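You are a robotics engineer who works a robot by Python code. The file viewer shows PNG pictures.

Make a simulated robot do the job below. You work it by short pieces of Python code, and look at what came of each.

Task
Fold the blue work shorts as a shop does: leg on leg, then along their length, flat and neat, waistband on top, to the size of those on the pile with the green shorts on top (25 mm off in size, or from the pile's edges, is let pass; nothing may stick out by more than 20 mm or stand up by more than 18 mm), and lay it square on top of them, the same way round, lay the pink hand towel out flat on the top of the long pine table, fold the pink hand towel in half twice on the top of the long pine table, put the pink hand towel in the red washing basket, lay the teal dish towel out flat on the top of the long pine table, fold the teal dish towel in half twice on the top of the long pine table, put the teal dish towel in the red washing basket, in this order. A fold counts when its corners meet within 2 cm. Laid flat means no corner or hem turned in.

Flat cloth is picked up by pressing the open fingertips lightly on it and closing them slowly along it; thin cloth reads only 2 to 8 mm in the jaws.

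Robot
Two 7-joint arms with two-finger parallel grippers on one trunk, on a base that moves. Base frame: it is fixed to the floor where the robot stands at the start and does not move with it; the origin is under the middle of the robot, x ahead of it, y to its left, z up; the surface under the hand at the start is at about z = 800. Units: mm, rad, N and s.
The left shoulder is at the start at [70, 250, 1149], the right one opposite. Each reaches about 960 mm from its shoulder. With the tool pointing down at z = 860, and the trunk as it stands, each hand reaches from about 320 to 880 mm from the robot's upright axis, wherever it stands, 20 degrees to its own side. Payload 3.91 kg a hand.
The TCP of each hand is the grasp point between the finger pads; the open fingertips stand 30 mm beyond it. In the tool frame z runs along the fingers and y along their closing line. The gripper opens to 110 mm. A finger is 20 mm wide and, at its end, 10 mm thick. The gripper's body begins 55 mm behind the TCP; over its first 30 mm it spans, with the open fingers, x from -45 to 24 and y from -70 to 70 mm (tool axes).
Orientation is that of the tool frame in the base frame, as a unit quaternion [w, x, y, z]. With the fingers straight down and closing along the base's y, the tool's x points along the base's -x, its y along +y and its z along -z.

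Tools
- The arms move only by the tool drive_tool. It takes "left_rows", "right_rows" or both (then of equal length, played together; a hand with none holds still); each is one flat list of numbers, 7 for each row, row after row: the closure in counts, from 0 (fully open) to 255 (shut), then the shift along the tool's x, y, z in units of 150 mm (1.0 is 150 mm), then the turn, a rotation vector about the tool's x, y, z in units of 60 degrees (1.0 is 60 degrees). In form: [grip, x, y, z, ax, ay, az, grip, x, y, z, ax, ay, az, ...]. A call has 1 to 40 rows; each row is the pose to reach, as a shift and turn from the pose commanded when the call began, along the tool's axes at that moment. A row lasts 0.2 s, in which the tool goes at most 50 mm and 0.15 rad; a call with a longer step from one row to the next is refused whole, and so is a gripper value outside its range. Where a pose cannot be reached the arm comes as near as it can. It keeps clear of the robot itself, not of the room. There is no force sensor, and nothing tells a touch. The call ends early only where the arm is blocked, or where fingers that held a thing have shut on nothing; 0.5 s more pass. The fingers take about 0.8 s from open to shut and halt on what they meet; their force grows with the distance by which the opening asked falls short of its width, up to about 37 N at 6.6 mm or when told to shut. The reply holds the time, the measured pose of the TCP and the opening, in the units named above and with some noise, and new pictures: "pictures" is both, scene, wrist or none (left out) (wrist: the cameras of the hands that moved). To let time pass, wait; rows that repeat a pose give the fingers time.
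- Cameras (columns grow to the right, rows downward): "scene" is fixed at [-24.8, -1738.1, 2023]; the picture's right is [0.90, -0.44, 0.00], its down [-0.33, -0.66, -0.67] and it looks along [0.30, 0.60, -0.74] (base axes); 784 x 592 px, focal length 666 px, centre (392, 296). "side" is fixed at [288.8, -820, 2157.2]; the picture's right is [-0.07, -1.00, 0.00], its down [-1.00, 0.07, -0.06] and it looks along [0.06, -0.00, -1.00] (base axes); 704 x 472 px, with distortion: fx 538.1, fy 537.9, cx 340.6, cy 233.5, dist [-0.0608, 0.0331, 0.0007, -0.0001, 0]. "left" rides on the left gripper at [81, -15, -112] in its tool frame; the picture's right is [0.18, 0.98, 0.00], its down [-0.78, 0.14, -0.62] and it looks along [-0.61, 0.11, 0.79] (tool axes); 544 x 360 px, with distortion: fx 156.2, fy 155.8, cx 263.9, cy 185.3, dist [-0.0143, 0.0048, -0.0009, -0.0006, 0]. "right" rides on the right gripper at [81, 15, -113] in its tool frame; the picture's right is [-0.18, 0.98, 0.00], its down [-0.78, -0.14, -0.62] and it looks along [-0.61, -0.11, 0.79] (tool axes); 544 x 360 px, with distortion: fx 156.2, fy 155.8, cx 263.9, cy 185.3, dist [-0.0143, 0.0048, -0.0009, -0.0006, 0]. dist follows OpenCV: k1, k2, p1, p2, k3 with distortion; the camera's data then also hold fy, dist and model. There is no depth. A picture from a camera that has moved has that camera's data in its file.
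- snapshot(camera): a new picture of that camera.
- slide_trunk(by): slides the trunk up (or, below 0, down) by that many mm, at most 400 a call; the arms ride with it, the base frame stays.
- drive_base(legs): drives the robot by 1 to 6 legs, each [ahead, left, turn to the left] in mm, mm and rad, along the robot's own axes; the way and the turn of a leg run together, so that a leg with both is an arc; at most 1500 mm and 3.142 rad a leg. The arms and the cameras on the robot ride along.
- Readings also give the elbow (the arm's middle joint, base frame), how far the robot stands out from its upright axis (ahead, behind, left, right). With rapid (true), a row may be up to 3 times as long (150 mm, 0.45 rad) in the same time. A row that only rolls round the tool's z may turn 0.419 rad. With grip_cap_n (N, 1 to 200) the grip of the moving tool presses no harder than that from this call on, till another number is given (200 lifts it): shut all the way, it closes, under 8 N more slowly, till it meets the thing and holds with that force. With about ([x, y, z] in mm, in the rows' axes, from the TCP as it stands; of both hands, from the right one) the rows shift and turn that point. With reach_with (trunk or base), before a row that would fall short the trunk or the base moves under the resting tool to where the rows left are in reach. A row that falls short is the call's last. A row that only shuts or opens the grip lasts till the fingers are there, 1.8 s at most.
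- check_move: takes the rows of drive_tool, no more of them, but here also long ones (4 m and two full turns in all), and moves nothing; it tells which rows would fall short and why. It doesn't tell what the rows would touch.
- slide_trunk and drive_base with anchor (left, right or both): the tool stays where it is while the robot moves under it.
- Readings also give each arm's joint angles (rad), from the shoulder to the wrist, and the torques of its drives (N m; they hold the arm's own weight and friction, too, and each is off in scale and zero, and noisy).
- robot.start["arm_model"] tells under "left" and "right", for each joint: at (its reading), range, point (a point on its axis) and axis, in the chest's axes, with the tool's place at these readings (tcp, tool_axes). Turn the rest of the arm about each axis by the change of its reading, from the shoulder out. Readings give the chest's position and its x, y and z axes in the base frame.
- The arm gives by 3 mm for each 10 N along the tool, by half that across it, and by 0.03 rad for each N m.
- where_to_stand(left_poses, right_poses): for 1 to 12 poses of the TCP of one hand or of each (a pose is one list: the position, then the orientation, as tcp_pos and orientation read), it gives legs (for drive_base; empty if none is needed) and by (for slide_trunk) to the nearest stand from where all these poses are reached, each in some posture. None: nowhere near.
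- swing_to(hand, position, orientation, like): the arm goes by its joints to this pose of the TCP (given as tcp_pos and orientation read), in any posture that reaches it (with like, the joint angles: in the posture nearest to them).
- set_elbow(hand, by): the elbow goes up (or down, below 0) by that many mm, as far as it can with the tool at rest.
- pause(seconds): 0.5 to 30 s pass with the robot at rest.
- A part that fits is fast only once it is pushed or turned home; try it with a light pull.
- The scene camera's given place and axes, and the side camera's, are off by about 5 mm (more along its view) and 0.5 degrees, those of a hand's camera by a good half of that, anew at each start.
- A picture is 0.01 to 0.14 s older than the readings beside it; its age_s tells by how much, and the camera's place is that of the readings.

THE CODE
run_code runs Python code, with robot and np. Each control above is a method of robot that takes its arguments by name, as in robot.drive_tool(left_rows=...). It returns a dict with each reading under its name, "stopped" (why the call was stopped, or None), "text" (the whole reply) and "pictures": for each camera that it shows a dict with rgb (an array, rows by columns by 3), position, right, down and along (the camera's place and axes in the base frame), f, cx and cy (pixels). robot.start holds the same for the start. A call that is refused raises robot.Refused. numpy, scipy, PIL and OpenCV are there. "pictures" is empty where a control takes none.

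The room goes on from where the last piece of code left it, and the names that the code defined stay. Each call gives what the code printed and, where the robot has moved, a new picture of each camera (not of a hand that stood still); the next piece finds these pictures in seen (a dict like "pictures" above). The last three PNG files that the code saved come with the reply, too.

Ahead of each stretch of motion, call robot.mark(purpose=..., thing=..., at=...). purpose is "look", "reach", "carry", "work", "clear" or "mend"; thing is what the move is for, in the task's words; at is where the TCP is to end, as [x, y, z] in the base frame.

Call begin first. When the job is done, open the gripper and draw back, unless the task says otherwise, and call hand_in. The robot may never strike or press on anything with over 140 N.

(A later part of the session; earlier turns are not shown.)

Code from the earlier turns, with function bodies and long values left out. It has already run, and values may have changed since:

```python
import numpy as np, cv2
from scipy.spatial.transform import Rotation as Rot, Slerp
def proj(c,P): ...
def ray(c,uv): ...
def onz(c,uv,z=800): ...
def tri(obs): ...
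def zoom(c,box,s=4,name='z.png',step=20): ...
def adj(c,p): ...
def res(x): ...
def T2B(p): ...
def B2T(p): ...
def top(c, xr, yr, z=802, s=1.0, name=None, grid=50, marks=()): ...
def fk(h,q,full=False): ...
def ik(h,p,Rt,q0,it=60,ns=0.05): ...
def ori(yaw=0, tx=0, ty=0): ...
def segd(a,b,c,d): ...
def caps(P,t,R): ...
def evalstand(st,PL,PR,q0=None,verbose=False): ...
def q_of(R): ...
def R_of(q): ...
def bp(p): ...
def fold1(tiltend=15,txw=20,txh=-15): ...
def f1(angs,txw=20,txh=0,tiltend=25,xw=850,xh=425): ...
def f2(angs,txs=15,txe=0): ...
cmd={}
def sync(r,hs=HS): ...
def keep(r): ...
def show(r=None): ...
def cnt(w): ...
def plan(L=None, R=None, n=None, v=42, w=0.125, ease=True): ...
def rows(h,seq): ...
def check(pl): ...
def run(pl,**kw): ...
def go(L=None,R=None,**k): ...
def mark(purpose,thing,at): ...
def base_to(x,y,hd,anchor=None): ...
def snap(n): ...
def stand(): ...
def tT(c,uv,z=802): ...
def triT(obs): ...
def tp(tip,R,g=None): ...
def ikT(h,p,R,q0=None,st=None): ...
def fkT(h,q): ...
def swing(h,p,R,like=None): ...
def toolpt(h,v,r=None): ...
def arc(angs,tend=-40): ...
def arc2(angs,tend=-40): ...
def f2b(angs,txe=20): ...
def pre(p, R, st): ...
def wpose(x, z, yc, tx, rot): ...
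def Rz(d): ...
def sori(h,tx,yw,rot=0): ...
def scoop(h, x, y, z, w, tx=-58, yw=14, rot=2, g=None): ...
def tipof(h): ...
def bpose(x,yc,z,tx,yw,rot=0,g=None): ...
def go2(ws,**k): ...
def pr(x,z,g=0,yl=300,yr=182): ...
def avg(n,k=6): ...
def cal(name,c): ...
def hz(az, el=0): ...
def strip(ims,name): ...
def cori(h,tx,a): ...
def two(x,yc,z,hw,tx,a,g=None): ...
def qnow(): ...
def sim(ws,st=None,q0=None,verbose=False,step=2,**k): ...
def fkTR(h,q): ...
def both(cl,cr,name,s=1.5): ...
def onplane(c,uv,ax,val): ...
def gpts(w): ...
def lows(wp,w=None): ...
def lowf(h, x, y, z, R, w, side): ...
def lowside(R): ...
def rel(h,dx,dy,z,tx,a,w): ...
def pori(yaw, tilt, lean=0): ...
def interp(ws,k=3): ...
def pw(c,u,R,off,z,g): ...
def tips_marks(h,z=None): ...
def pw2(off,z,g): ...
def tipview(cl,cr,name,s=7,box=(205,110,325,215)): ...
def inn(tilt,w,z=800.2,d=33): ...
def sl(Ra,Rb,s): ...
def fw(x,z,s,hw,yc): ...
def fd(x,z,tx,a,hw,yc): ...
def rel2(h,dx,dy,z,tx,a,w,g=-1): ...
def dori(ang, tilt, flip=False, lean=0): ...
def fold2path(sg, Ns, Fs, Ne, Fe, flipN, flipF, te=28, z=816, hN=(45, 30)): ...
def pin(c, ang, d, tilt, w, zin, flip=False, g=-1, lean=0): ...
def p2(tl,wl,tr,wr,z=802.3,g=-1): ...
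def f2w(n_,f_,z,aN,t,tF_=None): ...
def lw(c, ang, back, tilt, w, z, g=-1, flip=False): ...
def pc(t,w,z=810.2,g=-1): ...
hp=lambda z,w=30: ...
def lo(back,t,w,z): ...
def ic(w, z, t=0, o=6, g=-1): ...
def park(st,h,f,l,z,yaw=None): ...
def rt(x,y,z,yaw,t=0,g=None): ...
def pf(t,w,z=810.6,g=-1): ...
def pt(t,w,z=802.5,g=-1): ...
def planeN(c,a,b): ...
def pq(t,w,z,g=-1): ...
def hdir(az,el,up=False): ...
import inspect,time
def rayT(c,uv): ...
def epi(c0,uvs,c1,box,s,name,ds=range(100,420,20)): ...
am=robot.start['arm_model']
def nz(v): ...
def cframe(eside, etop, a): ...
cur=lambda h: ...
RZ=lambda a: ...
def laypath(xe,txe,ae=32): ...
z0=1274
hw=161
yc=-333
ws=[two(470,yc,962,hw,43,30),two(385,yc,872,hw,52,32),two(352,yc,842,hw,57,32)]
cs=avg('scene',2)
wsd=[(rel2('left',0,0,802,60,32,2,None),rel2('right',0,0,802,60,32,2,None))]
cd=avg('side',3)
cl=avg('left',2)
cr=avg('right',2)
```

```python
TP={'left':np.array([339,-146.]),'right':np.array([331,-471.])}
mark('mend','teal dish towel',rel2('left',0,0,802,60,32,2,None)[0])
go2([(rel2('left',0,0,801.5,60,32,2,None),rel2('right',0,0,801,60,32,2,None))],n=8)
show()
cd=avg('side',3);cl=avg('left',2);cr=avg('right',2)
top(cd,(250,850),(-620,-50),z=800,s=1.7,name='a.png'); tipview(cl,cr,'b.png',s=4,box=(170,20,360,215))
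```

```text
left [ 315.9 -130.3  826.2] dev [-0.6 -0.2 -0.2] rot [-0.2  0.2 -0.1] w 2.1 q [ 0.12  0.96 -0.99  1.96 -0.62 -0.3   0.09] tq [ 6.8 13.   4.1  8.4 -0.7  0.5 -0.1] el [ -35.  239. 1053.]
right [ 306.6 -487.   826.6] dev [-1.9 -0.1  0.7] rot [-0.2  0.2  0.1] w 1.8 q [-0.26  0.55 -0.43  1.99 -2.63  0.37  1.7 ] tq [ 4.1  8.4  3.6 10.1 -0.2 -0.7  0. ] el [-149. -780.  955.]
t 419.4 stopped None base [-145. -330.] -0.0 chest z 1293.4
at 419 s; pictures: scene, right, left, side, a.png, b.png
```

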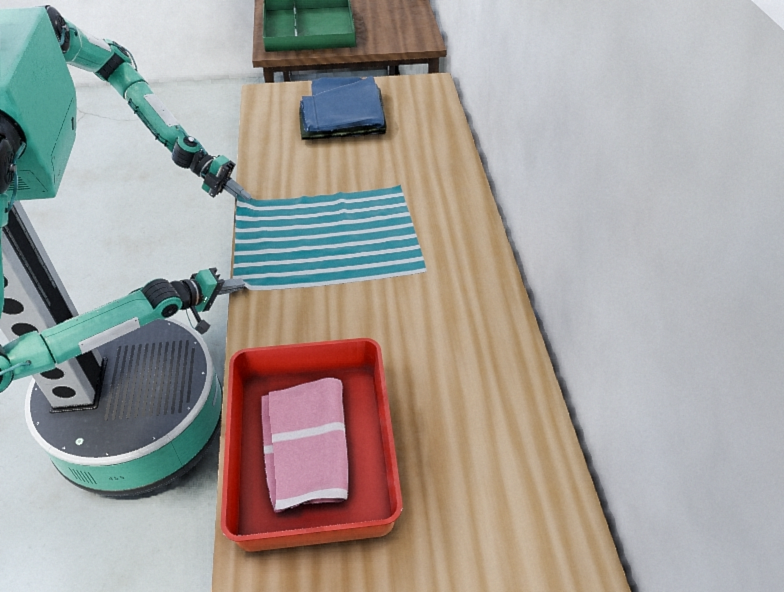

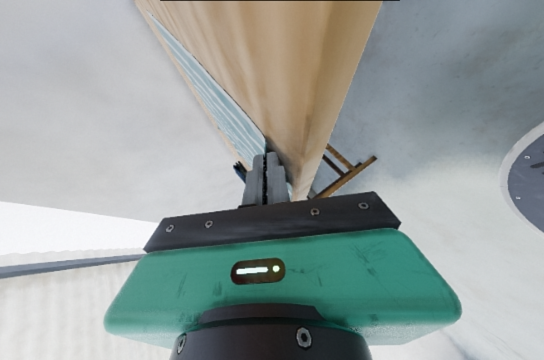

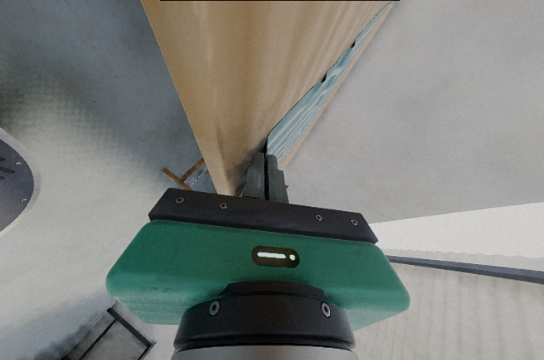

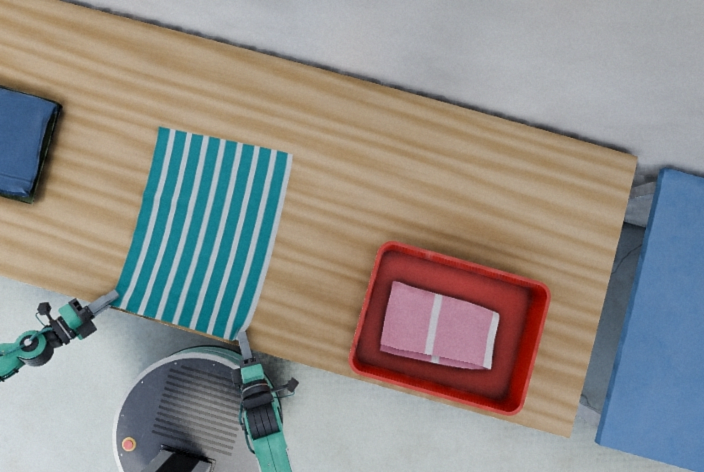

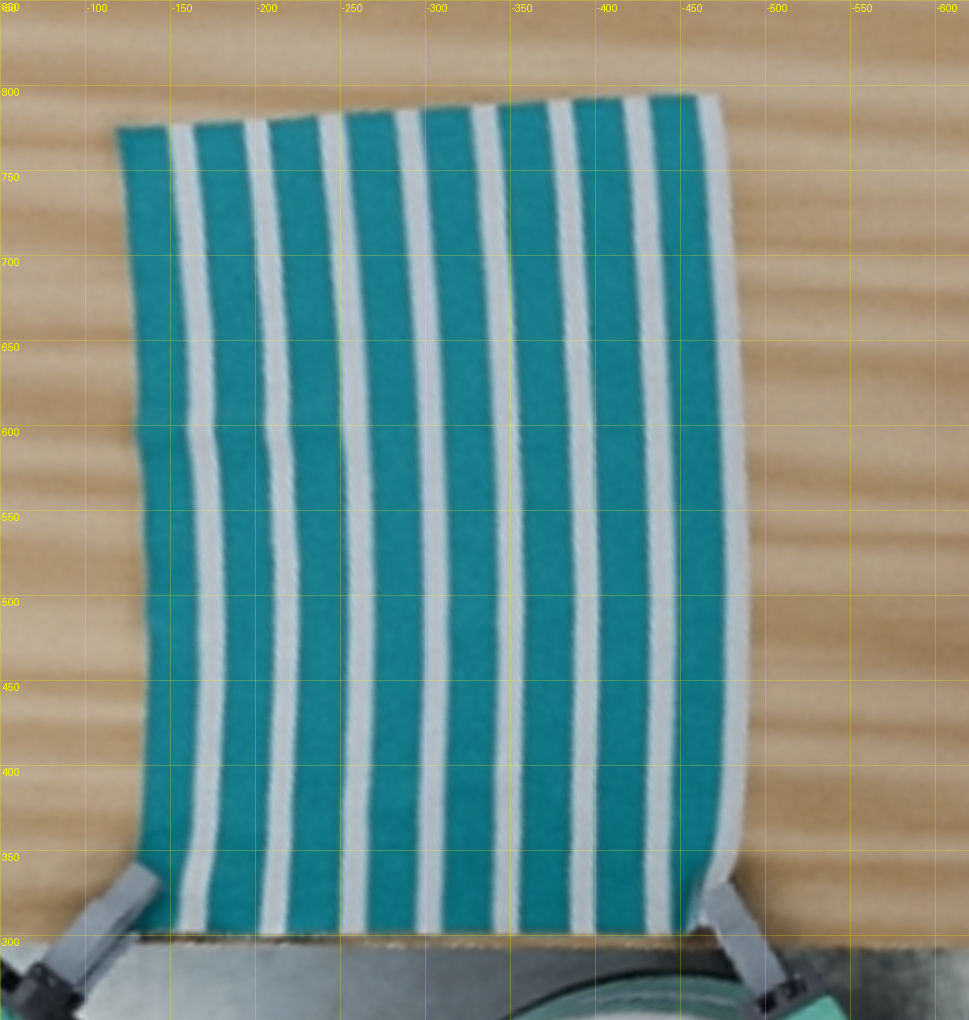

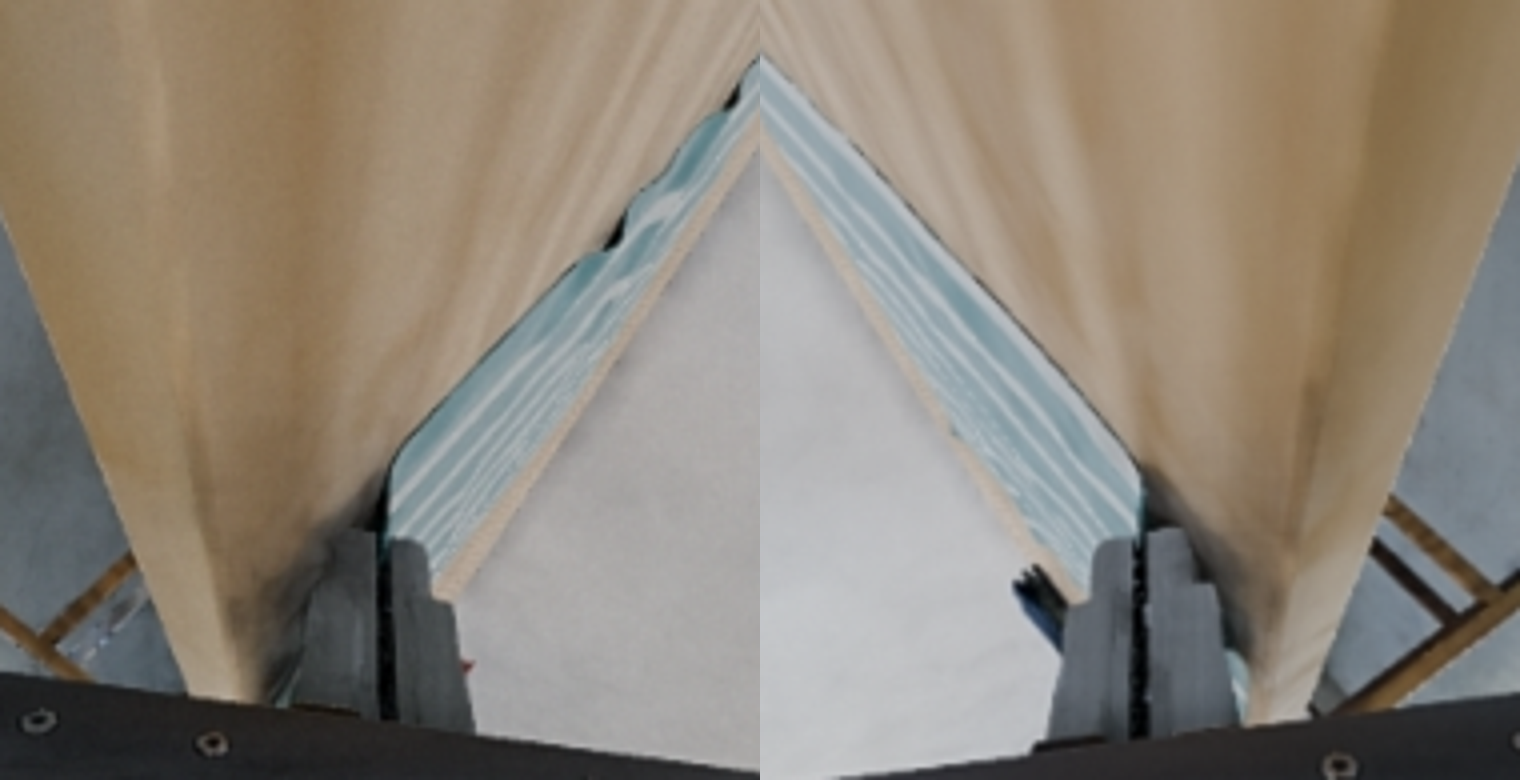

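```python
TP={'left':np.array([334,-149.]),'right':np.array([331,-473.])}
mark('clear','teal dish towel',(235,-545,860))
A_=lambda dx,dy,z,w,g=-1:(rel2('left',dx,dy,z,60,32,w,g),rel2('right',dx,dy,z,60,32,w,g))
go2([A_(0,0,801.5,2,None)],n=2)
ws=[A_(0,0,801.5,12),A_(-2,1,801.5,22),A_(-22,14,802,28),A_(-48,30,804,30),A_(-70,45,835,32)]
print([[lows(w) for w in p] for p in ws])
go2(ws,n=[2,2,3,3,3])
show()
cd=avg('side',4);cs=avg('scene',3);cl=avg('left',2);cr=avg('right',2)
top(cd,(250,850),(-620,-50),z=800,s=1.7,name='a.png'); zoom(cs,(215,170,445,310),5,'c.png'); both(cl,cr,'b.png')
```

```text
[[[801.5, 785.3, 811.0], [801.5, 785.3, 811.0]], [[801.5, 789.7, 815.3], [801.5, 789.7, 815.3]], [[802.0, 792.8, 818.4], [802.0, 792.8, 818.4]], [[804.0, 795.6, 821.2], [804.0, 795.6, 821.2]], [[835.0, 827.5, 853.1], [835.0, 827.5, 853.1]]]
left [248.6 -88.8 872.4] dev [-0.4 -0.7 -0.5] rot [ 0.1  0.  -0.1] w 29.7 q [-0.18  1.13 -0.77  2.17 -0.78 -0.3   0.23] tq [ 1.7 14.3  3.8  7.9 -0.8  0.5 -0. ] el [ -94.  279. 1113.]
right [ 243.6 -533.8  873.3] dev [-2.3  0.1  0.4] rot [0.2 0.3 0. ] w 31.8 q [-0.51  0.65 -0.25  2.19 -2.52  0.36  1.63] tq [ 1.4  8.7  3.7  9.2 -0.1 -0.8 -0. ] el [-215. -817. 1005.]
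t 423.3 stopped None base [-145. -330.] -0.0 chest z 1293.8
at 423 s; pictures: scene, right, left, side, a.png, c.png, b.png
```

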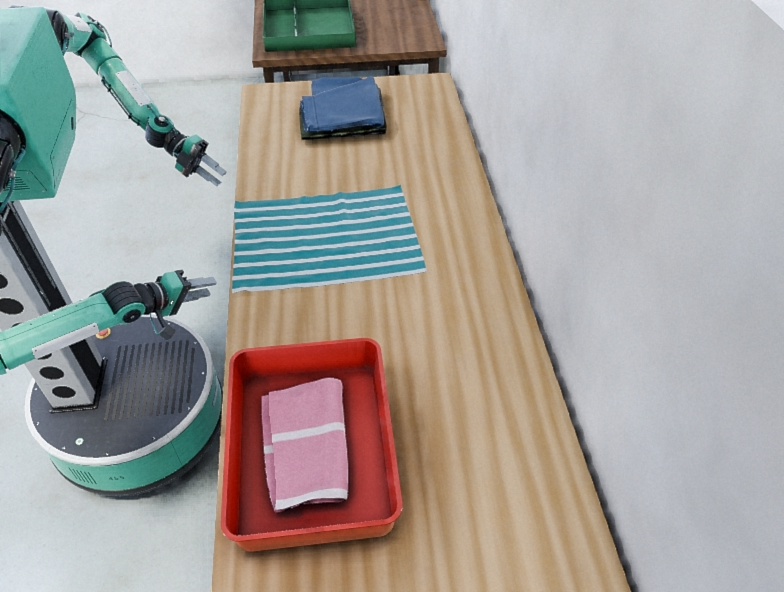

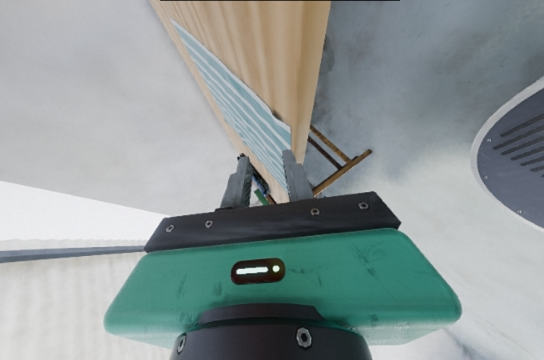

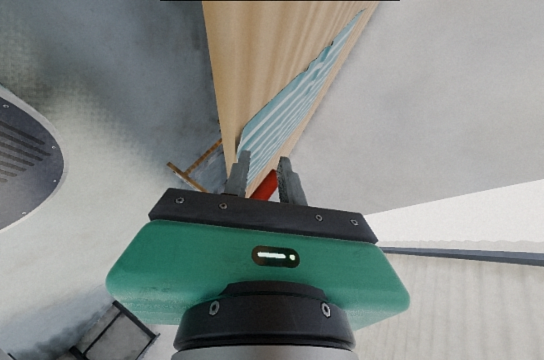

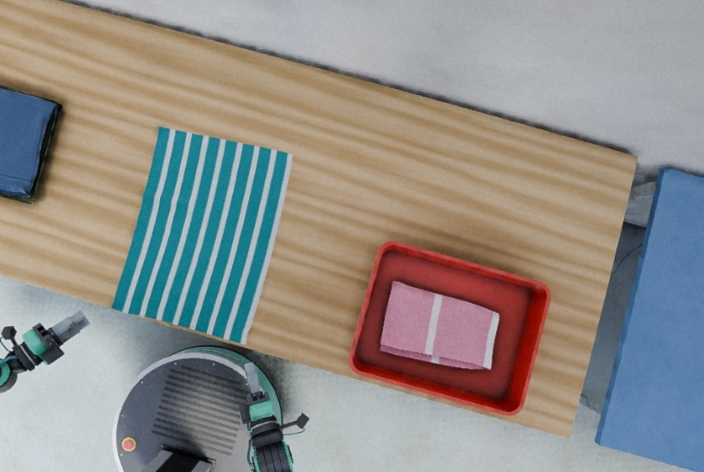

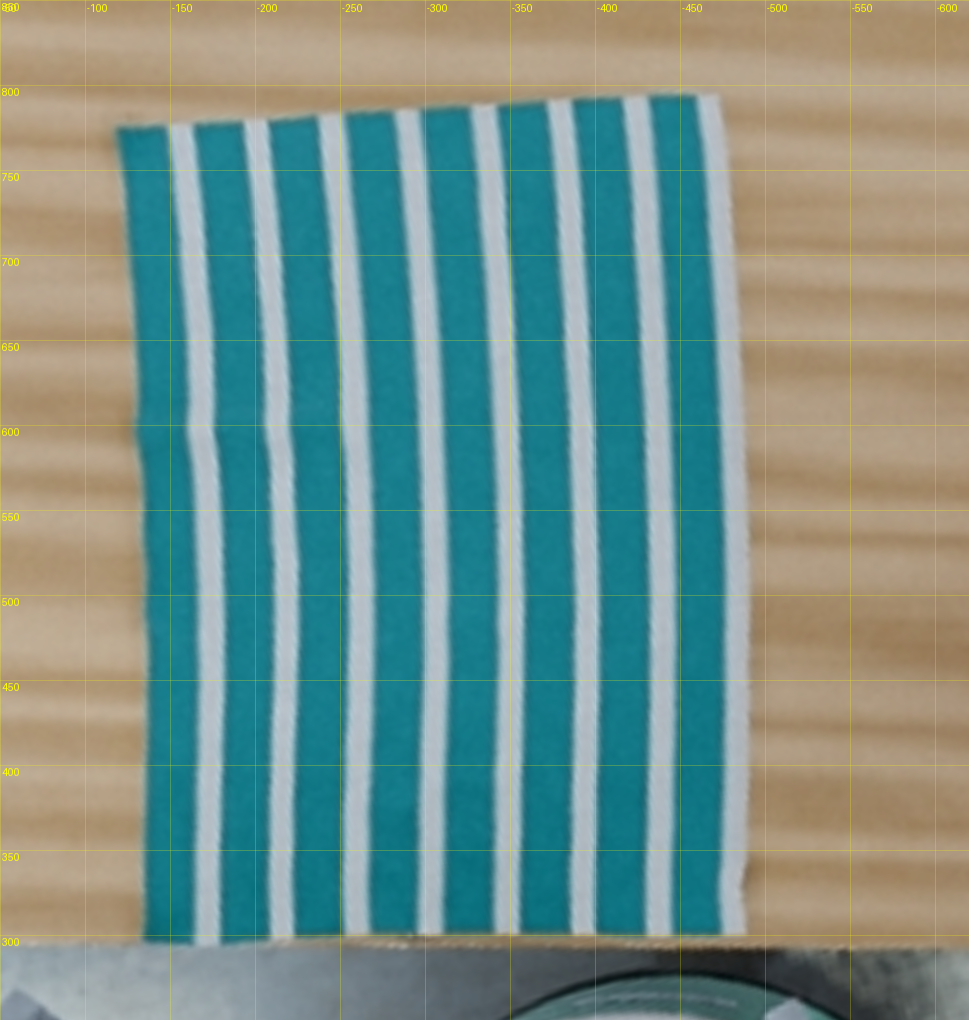

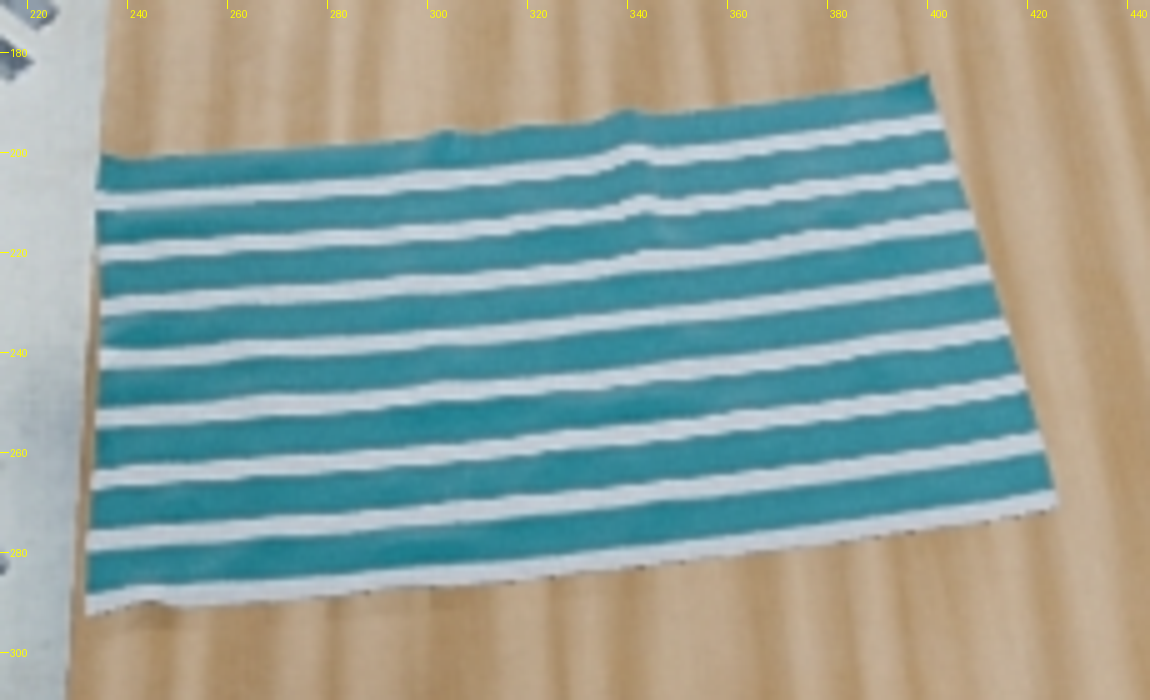

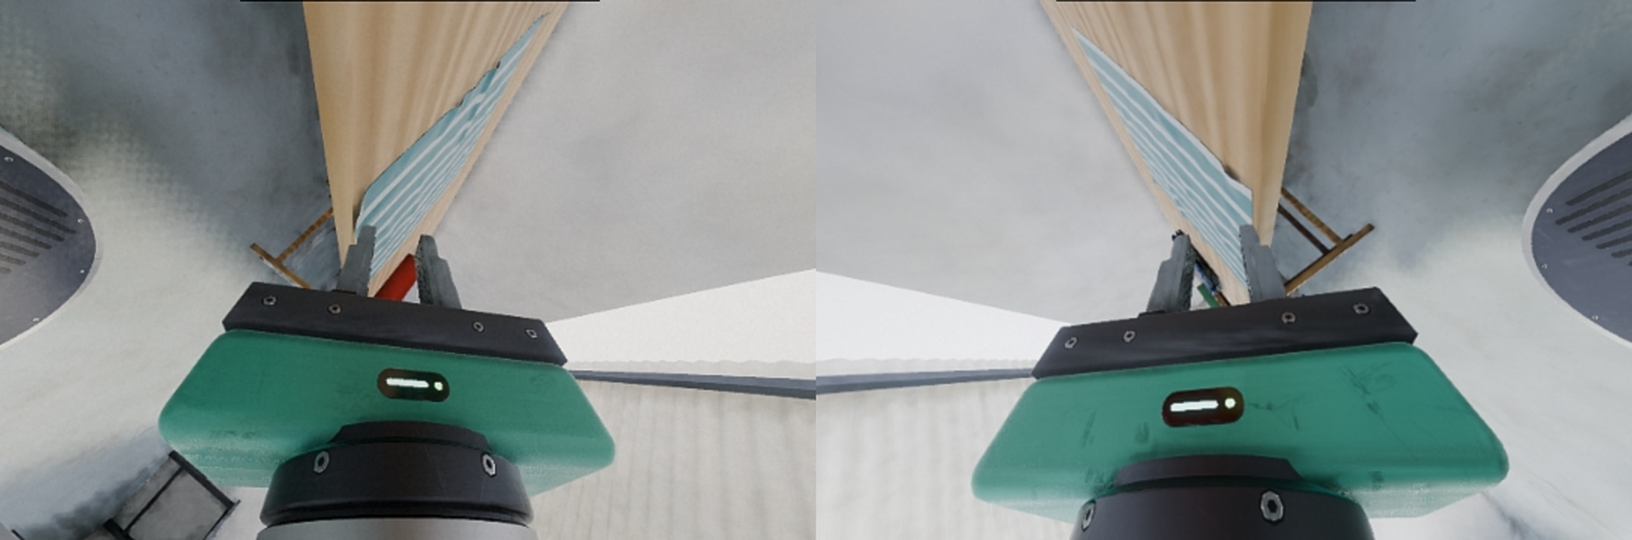

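```python
def dvec(a): return np.array([np.cos(np.radians(a)),np.sin(np.radians(a)),0.])
def tuckR(az,lam,top):
    # tips lean toward azimuth az by lam; top: camera on the upper side
    u=dvec(az); l=np.radians(lam); z=u*np.sin(l)+np.array([0,0,-np.cos(l)]); x=u*np.cos(l)+np.array([0,0,np.sin(l)])
    if not top: x=-x
    return np.stack([x,np.cross(z,x),z],1)
def tuckP(R0,top): return np.array([-10. if top else 10.,0,30.])
def flipR(az,lam0,lam1,top,faz,s):
    R0=tuckR(az,lam0,top); ax=np.cross([0,0,1.],dvec(faz))
    de=np.radians(180-lam0-lam1)*s*(1 if top else -1)
    return Rot.from_rotvec(ax*np.pi*s).as_matrix()@R0@Rot.from_rotvec([0,de,0]).as_matrix()
R=flipR(-45,45,60,True,-90,1); print(np.round(R.T,2)); print(np.round(tuckR(45,60,False).T,2))
def tuckpath(c0,c1,az,lam0,lam1,top,faz,H,d=25,ss=(0,.25,.5,.75,1)):
    f=dvec(faz); u0=dvec(az); u1=u0-2*f*(u0@f)
    P0=np.r_[c0,800.]+u0*d; P1=np.r_[c1,822.]+u1*d; out=[]
    for s in ss:
        R=flipR(az,lam0,lam1,top,faz,s); P=P0+(P1-P0)*s; P[2]+=H*(1-abs(2*s-1))
        out.append((P-R@tuckP(R,top),R,None))
    return out
t0=time.time()
far=tuckpath((775,-118),(794,-473),-130,45,55,True,-90,150); near=tuckpath((295,-134),(300,-488),-45,45,55,True,-90,150)
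PL,PR=interp(list(zip(near,far)),1)
print(evalstand((80,-800,75,1200),PL,PR,None,True),time.time()-t0)
```

```text
[[-0.35 -0.35 -0.87]
 [-0.71  0.71 -0.  ]
 [ 0.61  0.61 -0.5 ]]
[[-0.35 -0.35 -0.87]
 [-0.71  0.71  0.  ]
 [ 0.61  0.61 -0.5 ]]
 l e0 [ 1.13 -0.02 -1.12  0.5   1.76 -1.48  1.42] el[ -25. -325. 1039.] r e415 [-1.13  2.51  0.81  0.38  2.54 -1.84  0.14] el[ 632. -563. 1330.] 375
 l e0 [ 1.03  0.35 -1.19  1.52  1.42 -1.08  1.71] el[-175. -319. 1010.] r e333 [-1.13  2.52  0.71  0.33  2.79 -1.82 -0.26] el[ 629. -559. 1330.] 376
 l e0 [ 1.06  0.41 -1.24  1.97  0.98 -1.08  1.75] el[-197. -315. 1024.] r e127 [-1.13  2.29  0.62  0.71  2.84 -1.58 -0.68] el[ 686. -632. 1303.] 341
 l e0 [ 0.8   0.33 -1.36  2.13  0.35 -1.22  1.47] el[-181. -372.  936.] r e83 [-1.13  2.    0.58  1.07  2.84 -1.21 -1.32] el[ 727. -733. 1261.] 301
 l e0 [ 0.29  0.16 -1.37  2.07 -0.42 -1.35  0.9 ] el[-160. -544.  820.] r e93 [-1.13  1.74  0.55  1.26  2.84 -0.92 -2.13] el[ 736. -827. 1220.] 249
(561, 249, np.float64(0.02), 49) 0.13219785690307617
at 423 s; pictures: none, as the robot has not moved
```

```python
qn=qnow()
o=fk('left',qn['left'],True); print([np.shape(x) for x in o]); print([np.round(x) for x in o])
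o=fk('left',qn['left']); print([np.round(x,2) for x in o])
print(ik('left',o[0],o[1],qn['left']))
print(cmd['left'][0],stand())
oo=fk('left',qn['left'],True)
```

```text
[(3,), (3, 3), (7, 3), (7, 3)]
[array([ 390.,  240., -419.]), array([[ 0.,  0.,  1.],
       [ 1., -0., -1.],
       [-0.,  1., -0.]]), array([[  66.,  177.,    0.],
       [  66.,  252.,    0.],
       [  57.,  361.,  -50.],
       [  48.,  608., -182.],
       [ 116.,  531., -243.],
       [ 251.,  341., -340.],
       [ 291.,  312., -363.]]), array([[ 0., -1.,  0.],
       [ 1., -0., -0.],
       [ 0., -1.,  0.],
       [-1., -0., -1.],
       [-1.,  1.,  0.],
       [-0.,  0., -1.],
       [-1.,  1.,  0.]])]
[array([ 390.18,  240.23, -419.39]), array([[ 0.46,  0.5 ,  0.73],
       [ 0.85, -0.  , -0.53],
       [-0.26,  0.87, -0.42]])]
(array([-0.18389528,  1.13445233, -0.76939109,  2.16796559, -0.78526716,
       -0.30246633,  0.23365941]), np.float64(0.011538909678517839), np.float64(1.0760960011871605e-05), array([[ 6.63000000e+01,  1.76600000e+02,  2.00000000e-01],
       [ 6.63410686e+01,  2.52199889e+02,  4.16017616e-02],
       [ 5.71856342e+01,  3.60866341e+02, -5.01036885e+01],
       [ 4.78044530e+01,  6.08517044e+02, -1.81969312e+02],
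       [ 1.16336403e+02,  5.30998283e+02, -2.42810199e+02],
       [ 2.50554308e+02,  3.41389588e+02, -3.39586213e+02],
       [ 2.90972431e+02,  3.12114685e+02, -3.62704287e+02]]), array([ 390.1909913 ,  240.22932382, -419.39478118]), array([[ 4.62585826e-01,  4.95843945e-01,  7.34964206e-01],
       [ 8.46476131e-01, -4.48209760e-04, -5.32462133e-01],
       [-2.63688707e-01,  8.68414066e-01, -4.19936308e-01]]))
[248.96706415 -88.10242207 872.88697826] (np.float64(-144.8962568144738), np.float64(-329.751307444192), np.float64(-0.023269254934910083), 1293.8)
at 423 s; pictures: none, as the robot has not moved
```

```python
RG={h:np.array(am[h]['range']) for h in('left','right')}
def track(h,st,Ps,q0,it=40):
    x,y,hd,z=st; Rb=RZ(hd); c=np.array([x,y,z]); q=np.array(q0,float); out=[]
    for p,R in[(w[0],w[1]) for w in Ps]:
        q,e,er,P,t,Rr_=ik(h,Rb.T@(p-c),Rb.T@R,q,it)
        m=min((q-RG[h][:,0]).min(),(RG[h][:,1]-q).min())
        pts=np.array([P[3]+(P[5]-P[3])*s for s in(0,.33,.66,1)]+[P[5]+(t-P[5])*s for s in(.4,.8)])
        # clearance from chest (box) and column
        dch=np.linalg.norm(np.maximum(np.abs(pts-[0,0,-40])-[125,150,190],0),axis=1).min()
        dcol=np.linalg.norm(np.maximum(np.abs(pts[:,:2]-[-110,0])-[90,80],0),axis=1).min()
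        Pw=c+P@Rb.T
        out.append((q.copy(),e+200*er,m,min(dch,dcol),Pw[3],Pw[5]))
    return out
def score(o):
    s=0
    for q,e,m,d,el,wr in o:
        v=min(m,0.35)-e/20-max(0,110-d)/100-max(0,900-el[2])/100*(el[0]>230)-max(0,max(el[0],wr[0])-945)/50-max(0,0.35-q[3])
        s=v if s==0 else min(s,v)
    dq=max(np.abs(a[0]-b[0]).max() for a,b in zip(o[:-1],o[1:])) if len(o)>1 else 0
    return s-max(0,dq-1.3)
SEED=[np.array(s) for s in([1.6,.6,-1.3,1.3,1.6,-1.3,0],[1.6,.6,-1.3,1.3,-1.5,1.3,0],[1.6,.6,-1.3,1.3,1.6,-1.3,2.2],[1.6,.6,-1.3,1.3,1.6,-1.3,-2.2],[1.6,.6,-1.3,1.3,-1.5,1.3,2.2],[1.6,.6,-1.3,1.3,-1.5,1.3,-2.2])]
def best(h,st,Ps,seeds=SEED):
    b=None
    for s in seeds:
        o=track(h,st,Ps[:1],s,60)
        if o[0][1]>2: continue
        o=track(h,st,Ps,o[0][0],25); v=score(o)
        if b is None or v>b[0]: b=(v,o)
    return b or(-99,None)
t0=time.time(); res_=[]
for azf in(-130,-115):
  for st in[(110,y,hd,z) for y in(-350,-500,-650) for hd in(20,45,70) for z in(1150,1300)]:
    bb=[]
    for tp_ in(True,False):
        far=tuckpath((775,-118),(794,-473),azf,45,55,tp_,-90,150)
        bb.append(best('right',st,far)[0]); 
    res_.append((azf,st,np.round(bb,2)))
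    if time.time()-t0>50: break
for r in res_: print(r)
print(time.time()-t0)
```

```text
(-130, (110, -350, 20, 1150), array([-99, -99]))
(-130, (110, -350, 20, 1300), array([-99, -99]))
(-130, (110, -350, 45, 1150), array([0.04, 0.08]))
(-130, (110, -350, 45, 1300), array([-0.09, -0.06]))
(-130, (110, -350, 70, 1150), array([0.13, 0.15]))
(-130, (110, -350, 70, 1300), array([ 0.16, -0.09]))
(-130, (110, -500, 20, 1150), array([-99, -99]))
(-130, (110, -500, 20, 1300), array([-99, -99]))
(-130, (110, -500, 45, 1150), array([-99, -99]))
(-130, (110, -500, 45, 1300), array([-99, -99]))
(-130, (110, -500, 70, 1150), array([0.04, 0.08]))
(-130, (110, -500, 70, 1300), array([-99, -99]))
(-130, (110, -650, 20, 1150), array([-99, -99]))
(-130, (110, -650, 20, 1300), array([-99, -99]))
(-130, (110, -650, 45, 1150), array([-99, -99]))
(-130, (110, -650, 45, 1300), array([-99, -99]))
(-130, (110, -650, 70, 1150), array([-99, -99]))
(-130, (110, -650, 70, 1300), array([-99, -99]))
(-115, (110, -350, 20, 1150), array([-99, -99]))
(-115, (110, -350, 20, 1300), array([-99, -99]))
(-115, (110, -350, 45, 1150), array([0.05, 0.08]))
(-115, (110, -350, 45, 1300), array([0.13, 0.15]))
(-115, (110, -350, 70, 1150), array([0.1 , 0.12]))
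(-115, (110, -350, 70, 1300), array([ 0.08, -0.29]))
(-115, (110, -500, 20, 1150), array([-99, -99]))
(-115, (110, -500, 20, 1300), array([-99, -99]))
(-115, (110, -500, 45, 1150), array([-99, -99]))
(-115, (110, -500, 45, 1300), array([-99, -99]))
(-115, (110, -500, 70, 1150), array([0.04, 0.07]))
(-115, (110, -500, 70, 1300), array([-1.09, -0.06]))
(-115, (110, -650, 20, 1150), array([-99, -99]))
(-115, (110, -650, 20, 1300), array([-99, -99]))
(-115, (110, -650, 45, 1150), array([-99, -99]))
(-115, (110, -650, 45, 1300), array([-99, -99]))
(-115, (110, -650, 70, 1150), array([-99, -99]))
(-115, (110, -650, 70, 1300), array([-99, -99]))
7.613937854766846
at 423 s; pictures: none, as the robot has not moved
```

```python
t0=time.time(); out=[]
for xn in(340,420,500):
  xf=xn+245
  P_={}
  for tp_ in(True,False):
    P_['right',tp_]=tuckpath((xf,-130),(xf,-485),-128,42,52,tp_,-90,150)
    P_['left',tp_]=tuckpath((xn,-130),(xn,-485),-60,42,52,tp_,-90,150)
  for st in[(x,y,hd,z) for x in((-60,20,100) if xn<400 else (20,110)) for y in(-330,-450,-570) for hd in(25,50) for z in(1200,1380)]:
    br=[best('right',st,P_['right',t_])[0] for t_ in(True,False)]
    if max(br)<0: continue
    bl=[best('left',st,P_['left',t_])[0] for t_ in(True,False)]
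    out.append((min(max(br),max(bl)),xn,st,np.round(bl,2),np.round(br,2)))
out.sort(key=lambda r:-r[0])
for r in out[:20]: print(r)
print(time.time()-t0)
```

```text
(np.float64(-0.9512155923783198), 340, (100, -450, 50, 1380), array([-0.96, -0.95]), array([0.32, 0.35]))
(np.float64(-1.5658032777402555), 420, (110, -450, 50, 1380), array([-2.16, -1.57]), array([0.06, 0.07]))
(np.float64(-2.7950706218823838), 420, (110, -450, 50, 1200), array([-2.8 , -9.48]), array([0.17, 0.24]))
(np.float64(-2.9035897381301385), 340, (20, -450, 50, 1200), array([-2.9 , -9.02]), array([0.16, 0.22]))
(np.float64(-3.9737160856216214), 340, (100, -330, 50, 1200), array([ -3.97, -15.81]), array([0.29, 0.33]))
(np.float64(-5.789196444519506), 340, (100, -570, 50, 1200), array([-5.79, -6.3 ]), array([0.09, 0.12]))
(np.float64(-6.5792618595050545), 340, (100, -330, 50, 1380), array([-6.62, -6.58]), array([0.09, 0.14]))
(np.float64(-7.425713162722259), 340, (100, -330, 25, 1200), array([ -7.43, -14.6 ]), array([0.2 , 0.26]))
(np.float64(-8.042227289528505), 340, (100, -330, 25, 1380), array([-8.2 , -8.04]), array([0.25, 0.29]))
(np.float64(-8.061214756441899), 500, (110, -450, 50, 1200), array([-8.06, -8.6 ]), array([0.09, 0.13]))
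(np.float64(-8.41232653073373), 340, (100, -450, 25, 1200), array([-8.57, -8.41]), array([0.03, 0.06]))
(np.float64(-8.835067753882825), 340, (-60, -450, 50, 1200), array([-8.84, -9.2 ]), array([0.07, 0.11]))
(np.float64(-8.835067753882825), 420, (20, -450, 50, 1200), array([-8.84, -9.2 ]), array([0.07, 0.11]))
(np.float64(-9.307240559439807), 340, (100, -450, 50, 1200), array([ -9.31, -12.11]), array([0.23, 0.31]))
(np.float64(-9.680606698637938), 420, (110, -330, 50, 1200), array([ -9.68, -11.25]), array([0.26, 0.3 ]))
(np.float64(-10.39169702943298), 420, (110, -330, 25, 1200), array([-10.39, -14.62]), array([0.13, 0.17]))
(np.float64(-10.485349676968205), 340, (20, -330, 50, 1200), array([-10.49, -11.78]), array([0.25, 0.29]))
(np.float64(-10.699436116232771), 340, (20, -330, 25, 1200), array([-10.7 , -14.52]), array([0.12, 0.16]))
(np.float64(-12.468052474252834), 500, (110, -330, 25, 1200), array([-12.47, -14.17]), array([0.01, 0.03]))
(np.float64(-12.92081683362178), 420, (110, -330, 50, 1380), array([-12.92, -12.93]), array([0.22, 0.33]))
28.63701367378235
at 423 s; pictures: none, as the robot has not moved
```

```python
t0=time.time(); o1=[];o2=[]
xn=380; xf=xn+245
P_={}
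for tp_ in(True,False):
    l0,l1=(55,52) if tp_ else (47,60)
    P_['right',tp_]=tuckpath((xf,-130),(xf,-485),-132,l0,l1,tp_,-90,150,ss=(0,.17,.33,.5,.67,.83,1))
    P_['left',tp_]=tuckpath((xn,-130),(xn,-485),-55,l0,l1,tp_,-90,150,ss=(0,.17,.33,.5,.67,.83,1))
for z in(1200,1330):
  for st in[(x,y,hd,z) for x in(0,100) for y in(-250,-380,-500) for hd in(20,45,65)]:
    br=[best('right',st,P_['right',t_][:4])[0] for t_ in(True,False)]
    if max(br)<0: continue
    bl=[best('left',st,P_['left',t_][:4])[0] for t_ in(True,False)]
    o1.append((round(min(max(br),max(bl)),2),st,np.round(bl,2),np.round(br,2)))
  for st in[(x,y,hd,z) for x in(-80,10,100) for y in(-650,-780,-900) for hd in(20,45,65)]:
    br=[best('right',st,P_['right',t_][3:])[0] for t_ in(True,False)]
    if max(br)<0: continue
    bl=[best('left',st,P_['left',t_][3:])[0] for t_ in(True,False)]
    o2.append((round(min(max(br),max(bl)),2),st,np.round(bl,2),np.round(br,2)))
for o in(o1,o2):
    o.sort(key=lambda r:-r[0]); print()
    for r in o[:12]: print(r)
print(time.time()-t0)
```

```text
(np.float64(0.3), (100, -500, 65, 1330), array([0.35, 0.14]), array([0.09, 0.3 ]))
(np.float64(0.26), (100, -500, 65, 1200), array([0.28, 0.08]), array([0.08, 0.26]))
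(np.float64(0.12), (0, -500, 65, 1200), array([0.23, 0.17]), array([-99.  ,   0.12]))
(np.float64(0.11), (0, -380, 45, 1200), array([ 0.2 , -0.04]), array([-99.  ,   0.11]))
(np.float64(0.07), (100, -500, 45, 1200), array([0.08, 0.07]), array([-9.9e+01,  7.0e-02]))
(np.float64(0.03), (0, -250, 20, 1200), array([ 0.1 , -0.01]), array([-9.9e+01,  3.0e-02]))
(np.float64(-0.25), (0, -380, 65, 1330), array([-0.25, -0.26]), array([0.14, 0.31]))
(np.float64(-0.49), (100, -380, 45, 1200), array([-0.49, -0.77]), array([0.08, 0.25]))
(np.float64(-0.49), (100, -380, 45, 1330), array([-0.49, -0.72]), array([0.1 , 0.28]))
(np.float64(-0.69), (100, -250, 45, 1330), array([-0.89, -0.69]), array([0.24, 0.35]))
(np.float64(-0.73), (100, -380, 65, 1330), array([-0.73, -0.86]), array([0.27, 0.35]))
(np.float64(-0.8), (100, -250, 65, 1330), array([-0.93, -0.8 ]), array([0.35, 0.35]))

(np.float64(0.35), (100, -900, 65, 1200), array([0.35, 0.35]), array([0.21, 0.35]))
(np.float64(0.35), (100, -780, 45, 1330), array([0.35, 0.35]), array([0.29, 0.35]))
(np.float64(0.35), (100, -780, 65, 1330), array([0.35, 0.35]), array([0.35, 0.35]))
(np.float64(0.35), (100, -900, 65, 1330), array([0.35, 0.35]), array([-99.  ,   0.35]))
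(np.float64(0.33), (100, -650, 65, 1330), array([0.3 , 0.33]), array([0.35, 0.35]))
(np.float64(0.31), (10, -650, 45, 1330), array([0.29, 0.31]), array([0.35, 0.35]))
(np.float64(0.28), (10, -780, 65, 1330), array([0.28, 0.28]), array([0.35, 0.35]))
(np.float64(0.27), (100, -650, 45, 1330), array([0.27, 0.25]), array([0.35, 0.35]))
(np.float64(0.26), (10, -780, 65, 1200), array([0.26, 0.26]), array([0.25, 0.35]))
(np.float64(0.22), (100, -780, 65, 1200), array([0.22, 0.15]), array([0.35, 0.35]))
(np.float64(0.15), (100, -780, 45, 1200), array([0.15, 0.03]), array([0.22, 0.35]))
(np.float64(0.15), (10, -650, 65, 1330), array([0.15, 0.15]), array([0.35, 0.35]))
31.074018716812134
at 423 s; pictures: none, as the robot has not moved
```

```python
t0=time.time(); o1=[]
for xn in(335,375):
  xf=xn+245; P_={}
  for tp_ in(True,False):
    l0,l1=(55,52) if tp_ else (47,60)
    P_['right',tp_]=tuckpath((xf,-130),(xf,-485),-132,l0,l1,tp_,-90,150,ss=(0,.17,.33,.5,.67,.83,1))
    P_['left',tp_]=tuckpath((xn,-130),(xn,-485),-55,l0,l1,tp_,-90,150,ss=(0,.17,.33,.5,.67,.83,1))
  for st in[(x,y,hd,z) for x in(40,100) for y in(-540,-590,-640) for hd in(58,70,82) for z in(1250,1340)]:
    br=[best('right',st,P_['right',t_])[0] for t_ in(True,False)]
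    if max(br)<0: continue
    bl=[best('left',st,P_['left',t_])[0] for t_ in(True,False)]
    o1.append((round(min(max(br),max(bl)),2),xn,st,np.round(bl,2),np.round(br,2)))
o1.sort(key=lambda r:-r[0])
for r in o1[:14]: print(r)
print(time.time()-t0)
```

```text
(np.float64(-0.31), 335, (100, -590, 70, 1340), array([-0.31, -0.35]), array([-99.  ,   0.15]))
(np.float64(-0.39), 335, (100, -640, 70, 1250), array([-0.39, -0.63]), array([-99.  ,   0.13]))
(np.float64(-0.5), 335, (40, -640, 82, 1250), array([-0.5 , -0.65]), array([-99.  ,   0.11]))
(np.float64(-0.53), 335, (100, -640, 82, 1250), array([-0.53, -0.65]), array([-0.99,  0.06]))
(np.float64(-0.54), 375, (40, -590, 82, 1250), array([-0.59, -0.54]), array([-20.84,   0.11]))
(np.float64(-0.56), 375, (40, -540, 70, 1250), array([-0.61, -0.56]), array([-99.  ,   0.19]))
(np.float64(-0.57), 375, (100, -640, 82, 1250), array([-0.57, -0.72]), array([-9.9e+01,  9.0e-02]))
(np.float64(-0.62), 335, (40, -590, 82, 1250), array([-0.62, -0.63]), array([0.08, 0.03]))
(np.float64(-0.68), 335, (40, -540, 70, 1250), array([-0.7 , -0.68]), array([0.02, 0.19]))
(np.float64(-0.68), 335, (40, -590, 70, 1250), array([-0.68, -0.75]), array([-99.  ,   0.16]))
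(np.float64(-0.69), 335, (100, -540, 58, 1340), array([-0.74, -0.69]), array([-99.  ,   0.16]))
(np.float64(-0.69), 335, (100, -590, 82, 1250), array([-0.8 , -0.69]), array([ 0.04, -2.8 ]))
(np.float64(-0.71), 335, (40, -540, 70, 1340), array([-0.71, -0.72]), array([-9.9e+01,  9.0e-02]))
(np.float64(-0.74), 375, (100, -540, 70, 1340), array([-0.74, -0.77]), array([-9.75,  0.04]))
28.43658423423767
at 423 s; pictures: none, as the robot has not moved
```

```python
def upf(h,x,y,z,tx,a,w,g=-1):
    # upper finger: pad's tip-edge centre at x,y and its lowest point at z
    R=cori(h,tx,a); p,R,_=lowf(h,x,y,z,R,w,-lowside(R)); return (p,R,w if g==-1 else g)
def U2(xl,xr,dy,z,tx,a,w,g=-1): return (upf('left',xl,-150-dy,z,tx,a,w,g),upf('right',xr,-469+dy,z,tx,a,w,g))
wA=[U2(330,332,11,822,55,32,100),U2(338,340,11,798.8,55,32,100),U2(305,303,11,798.8,55,32,100),U2(284,282,0,804,78,32,55),U2(284,282,0,800,80,32,2)]
for w in wA:
    print([np.round(np.array([(x[0]+G@x[1].T)[:,0].max() for G in gpts(x[2])])) for x in w],[lows(x) for x in w])
yc=-309.5;hw=159.5
wB=[two(286,yc,860,hw,65,32),two(286,yc,1000,hw,28,32),two(390,yc,1042,hw,0,32),two(470,yc,963,hw,-18,32)]
wC=[two(540,yc,893,hw,-32,32),two(585,yc,846,hw,-40,32),two(613,yc,817,hw,-42,32)]
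q=qnow()
PL,PR=interp([(cur('left'),cur('right'))]+wA+wB,2)
for h,Ps in(('left',PL),('right',PR)):
    o=track(h,stand(),Ps,q[h]); print(h,score(o))
    for x in o[::2]: print('  ',np.round(x[0],2),round(x[1]),round(x[2],2),round(x[3]),np.round(x[4]))
    for st in[(20,-315,0,1293),(70,-315,0,1293)]:
        P2=interp(wB[-1:]+wC,2)[0 if h=='left' else 1]
        o2=track(h,st,P2,o[-1][0]); print(st,score(o2),np.round(o2[0][0],2),np.round(o2[-1][0],2))
print(lows(wC[-1][0],2))
```

```text
[array([340., 294., 282.]), array([342., 296., 284.])] [[731.9, 759.2, 782.3], [731.9, 759.2, 782.3]]
[array([348., 302., 290.]), array([350., 304., 292.])] [[708.7, 736.0, 759.1], [708.7, 736.0, 759.1]]
[array([315., 269., 257.]), array([313., 267., 255.])] [[708.7, 736.0, 759.1], [708.7, 736.0, 759.1]]
[array([291., 235., 239.]), array([289., 233., 237.])] [[740.4, 720.1, 753.0], [740.4, 720.1, 753.0]]
[array([291., 238., 243.]), array([289., 236., 241.])] [[788.2, 739.3, 772.9], [788.2, 739.3, 772.9]]
left 0.08583345749576744
   [-0.17  1.14 -0.78  2.16 -0.77 -0.3   0.23] 0 0.35 257 [ -94.  279. 1112.]
   [ 0.1   0.94 -1.05  1.96 -0.56 -0.34  0.05] 0 0.56 277 [ -43.  234. 1044.]
   [ 0.08  0.89 -1.02  1.88 -0.6  -0.29  0.06] 0 0.63 287 [ -45.  221. 1029.]
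   [-0.03  0.9  -0.97  1.93 -0.68 -0.3   0.08] 0 0.58 278 [ -73.  224. 1031.]
   [-0.5   0.29 -0.14  1.8  -1.08  0.37 -0.27] 0 0.65 243 [-245.   34.  947.]
   [-0.49  0.37 -0.2   1.85 -0.9   0.3  -0.4 ] 0 0.66 259 [-236.   64.  954.]
   [-0.17  0.96 -0.75  2.13 -0.68 -0.32 -0.03] 0 0.38 236 [-104.  241. 1053.]
   [ 0.76  1.24 -1.16  2.43  0.94 -0.81 -0.49] 0 0.09 263 [  29.  295. 1193.]
   [ 1.09  0.96 -1.13  1.92  1.69 -1.26 -0.72] 0 0.59 404 [ 142.  239. 1188.]
   [ 1.11  0.69 -1.21  1.35  1.84 -1.47 -0.92] 0 0.54 412 [ 213.  161. 1157.]
(20, -315, 0, 1293) 0.3217510558349816 [ 0.96  0.96 -1.23  1.94  1.78 -1.27 -0.64] [ 0.99  0.38 -1.29  0.72  1.94 -1.68 -1.11]
(70, -315, 0, 1293) 0.34863167754155416 [ 0.92  1.03 -1.24  2.09  1.74 -1.22 -0.58] [ 0.93  0.52 -1.3   1.03  1.95 -1.59 -0.98]
right 0.07882931358813276
   [-0.54  0.34 -0.04  2.18 -2.2   0.61  1.11] 0 0.33 210 [-256. -710.  961.]
   [-0.4   0.15 -0.12  1.96 -2.33  0.66  1.07] 0 0.53 203 [-214. -635.  922.]
   [-0.37  0.16 -0.14  1.88 -2.29  0.61  1.03] 0 0.56 213 [-203. -639.  919.]
   [-0.46  0.17 -0.14  1.93 -2.27  0.58  1.  ] 0 0.57 208 [-237. -644.  933.]
   [-0.05  0.8  -1.03  1.81 -1.74 -0.51  0.8 ] 0 0.7 274 [ -83. -852. 1003.]
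   [ 0.04  0.85 -1.15  1.85 -1.66 -0.59  0.74] 0 0.66 270 [ -58. -866. 1017.]
   [ 0.13  0.98 -1.13  2.14 -0.82 -0.51  0.18] 0 0.38 213 [ -38. -899. 1060.]
   [ 0.83  1.13 -1.24  2.43  0.84 -0.89 -0.36] 0 0.08 243 [  65. -931. 1174.]
   [ 1.14  0.89 -1.2   1.93  1.66 -1.22 -0.64] 0 0.59 392 [ 165. -878. 1192.]
   [ 1.13  0.63 -1.26  1.35  1.85 -1.42 -0.87] 0 0.59 404 [ 226. -800. 1160.]
(20, -315, 0, 1293) 0.3258350062200331 [ 0.99  0.95 -1.27  1.94  1.78 -1.25 -0.64] [ 0.99  0.36 -1.28  0.72  1.93 -1.68 -1.1 ]
(70, -315, 0, 1293) 0.3486571785818779 [ 0.95  1.02 -1.28  2.09  1.74 -1.19 -0.57] [ 0.93  0.51 -1.3   1.03  1.96 -1.58 -0.98]
[805.7, 812.9, 828.8]
at 423 s; pictures: none, as the robot has not moved
```

```python
w_a=U2(318,319,6,835,56,24,88); w_b=U2(337,340,9,812,55,20,100); w_c=U2(338,341,9,799.3,55,20,100)
for w in(w_a,w_b,w_c): print([np.round(np.array([(x[0]+G@x[1].T)[:,0].max() for G in gpts(x[2])])) for x in w],[lows(x) for x in w])
mark('reach','teal dish towel',w_c[1][0])
go2([w_a,w_b,w_c],n=[5,3,4])
show()
cd=avg('side',3);cl=avg('left',2);cr=avg('right',2)
top(cd,(220,480),(-580,-50),z=800,s=2,name='a.png'); tipview(cl,cr,'b.png',s=3,box=(130,60,400,215))
```

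```text
[array([327., 277., 257.]), array([328., 278., 258.])] [[753.8, 779.1, 809.3], [753.8, 779.1, 809.3]]
[array([346., 291., 265.]), array([349., 294., 268.])] [[721.9, 755.1, 788.4], [721.9, 755.1, 788.4]]
[array([347., 292., 266.]), array([350., 295., 269.])] [[709.2, 742.4, 775.7], [709.2, 742.4, 775.7]]
left [ 285.7 -149.1  777. ] dev [-0.5 -0.3  0.5] rot [-0.2 -0.4  0.1] w 100.1 q [ 0.05  0.83 -1.03  1.95 -0.57 -0.6  -0.04] tq [ 3.3  9.6  2.2  8.  -0.6  0.5 -0. ] el [ -50.  206. 1012.]
right [ 286.9 -470.   777.7] dev [-2.3  0.3  1.2] rot [ 0.  -0.3  0.1] w 100.1 q [-0.44  0.01 -0.12  1.94 -2.7   0.57  1.23] tq [ 0.4  0.  -0.   9.1  0.  -0.3  0. ] el [-227. -579.  923.]
t 426.1 stopped None base [-145. -330.] -0.0 chest z 1293.3
at 426 s; pictures: scene, right, left, side, a.png, b.png
```

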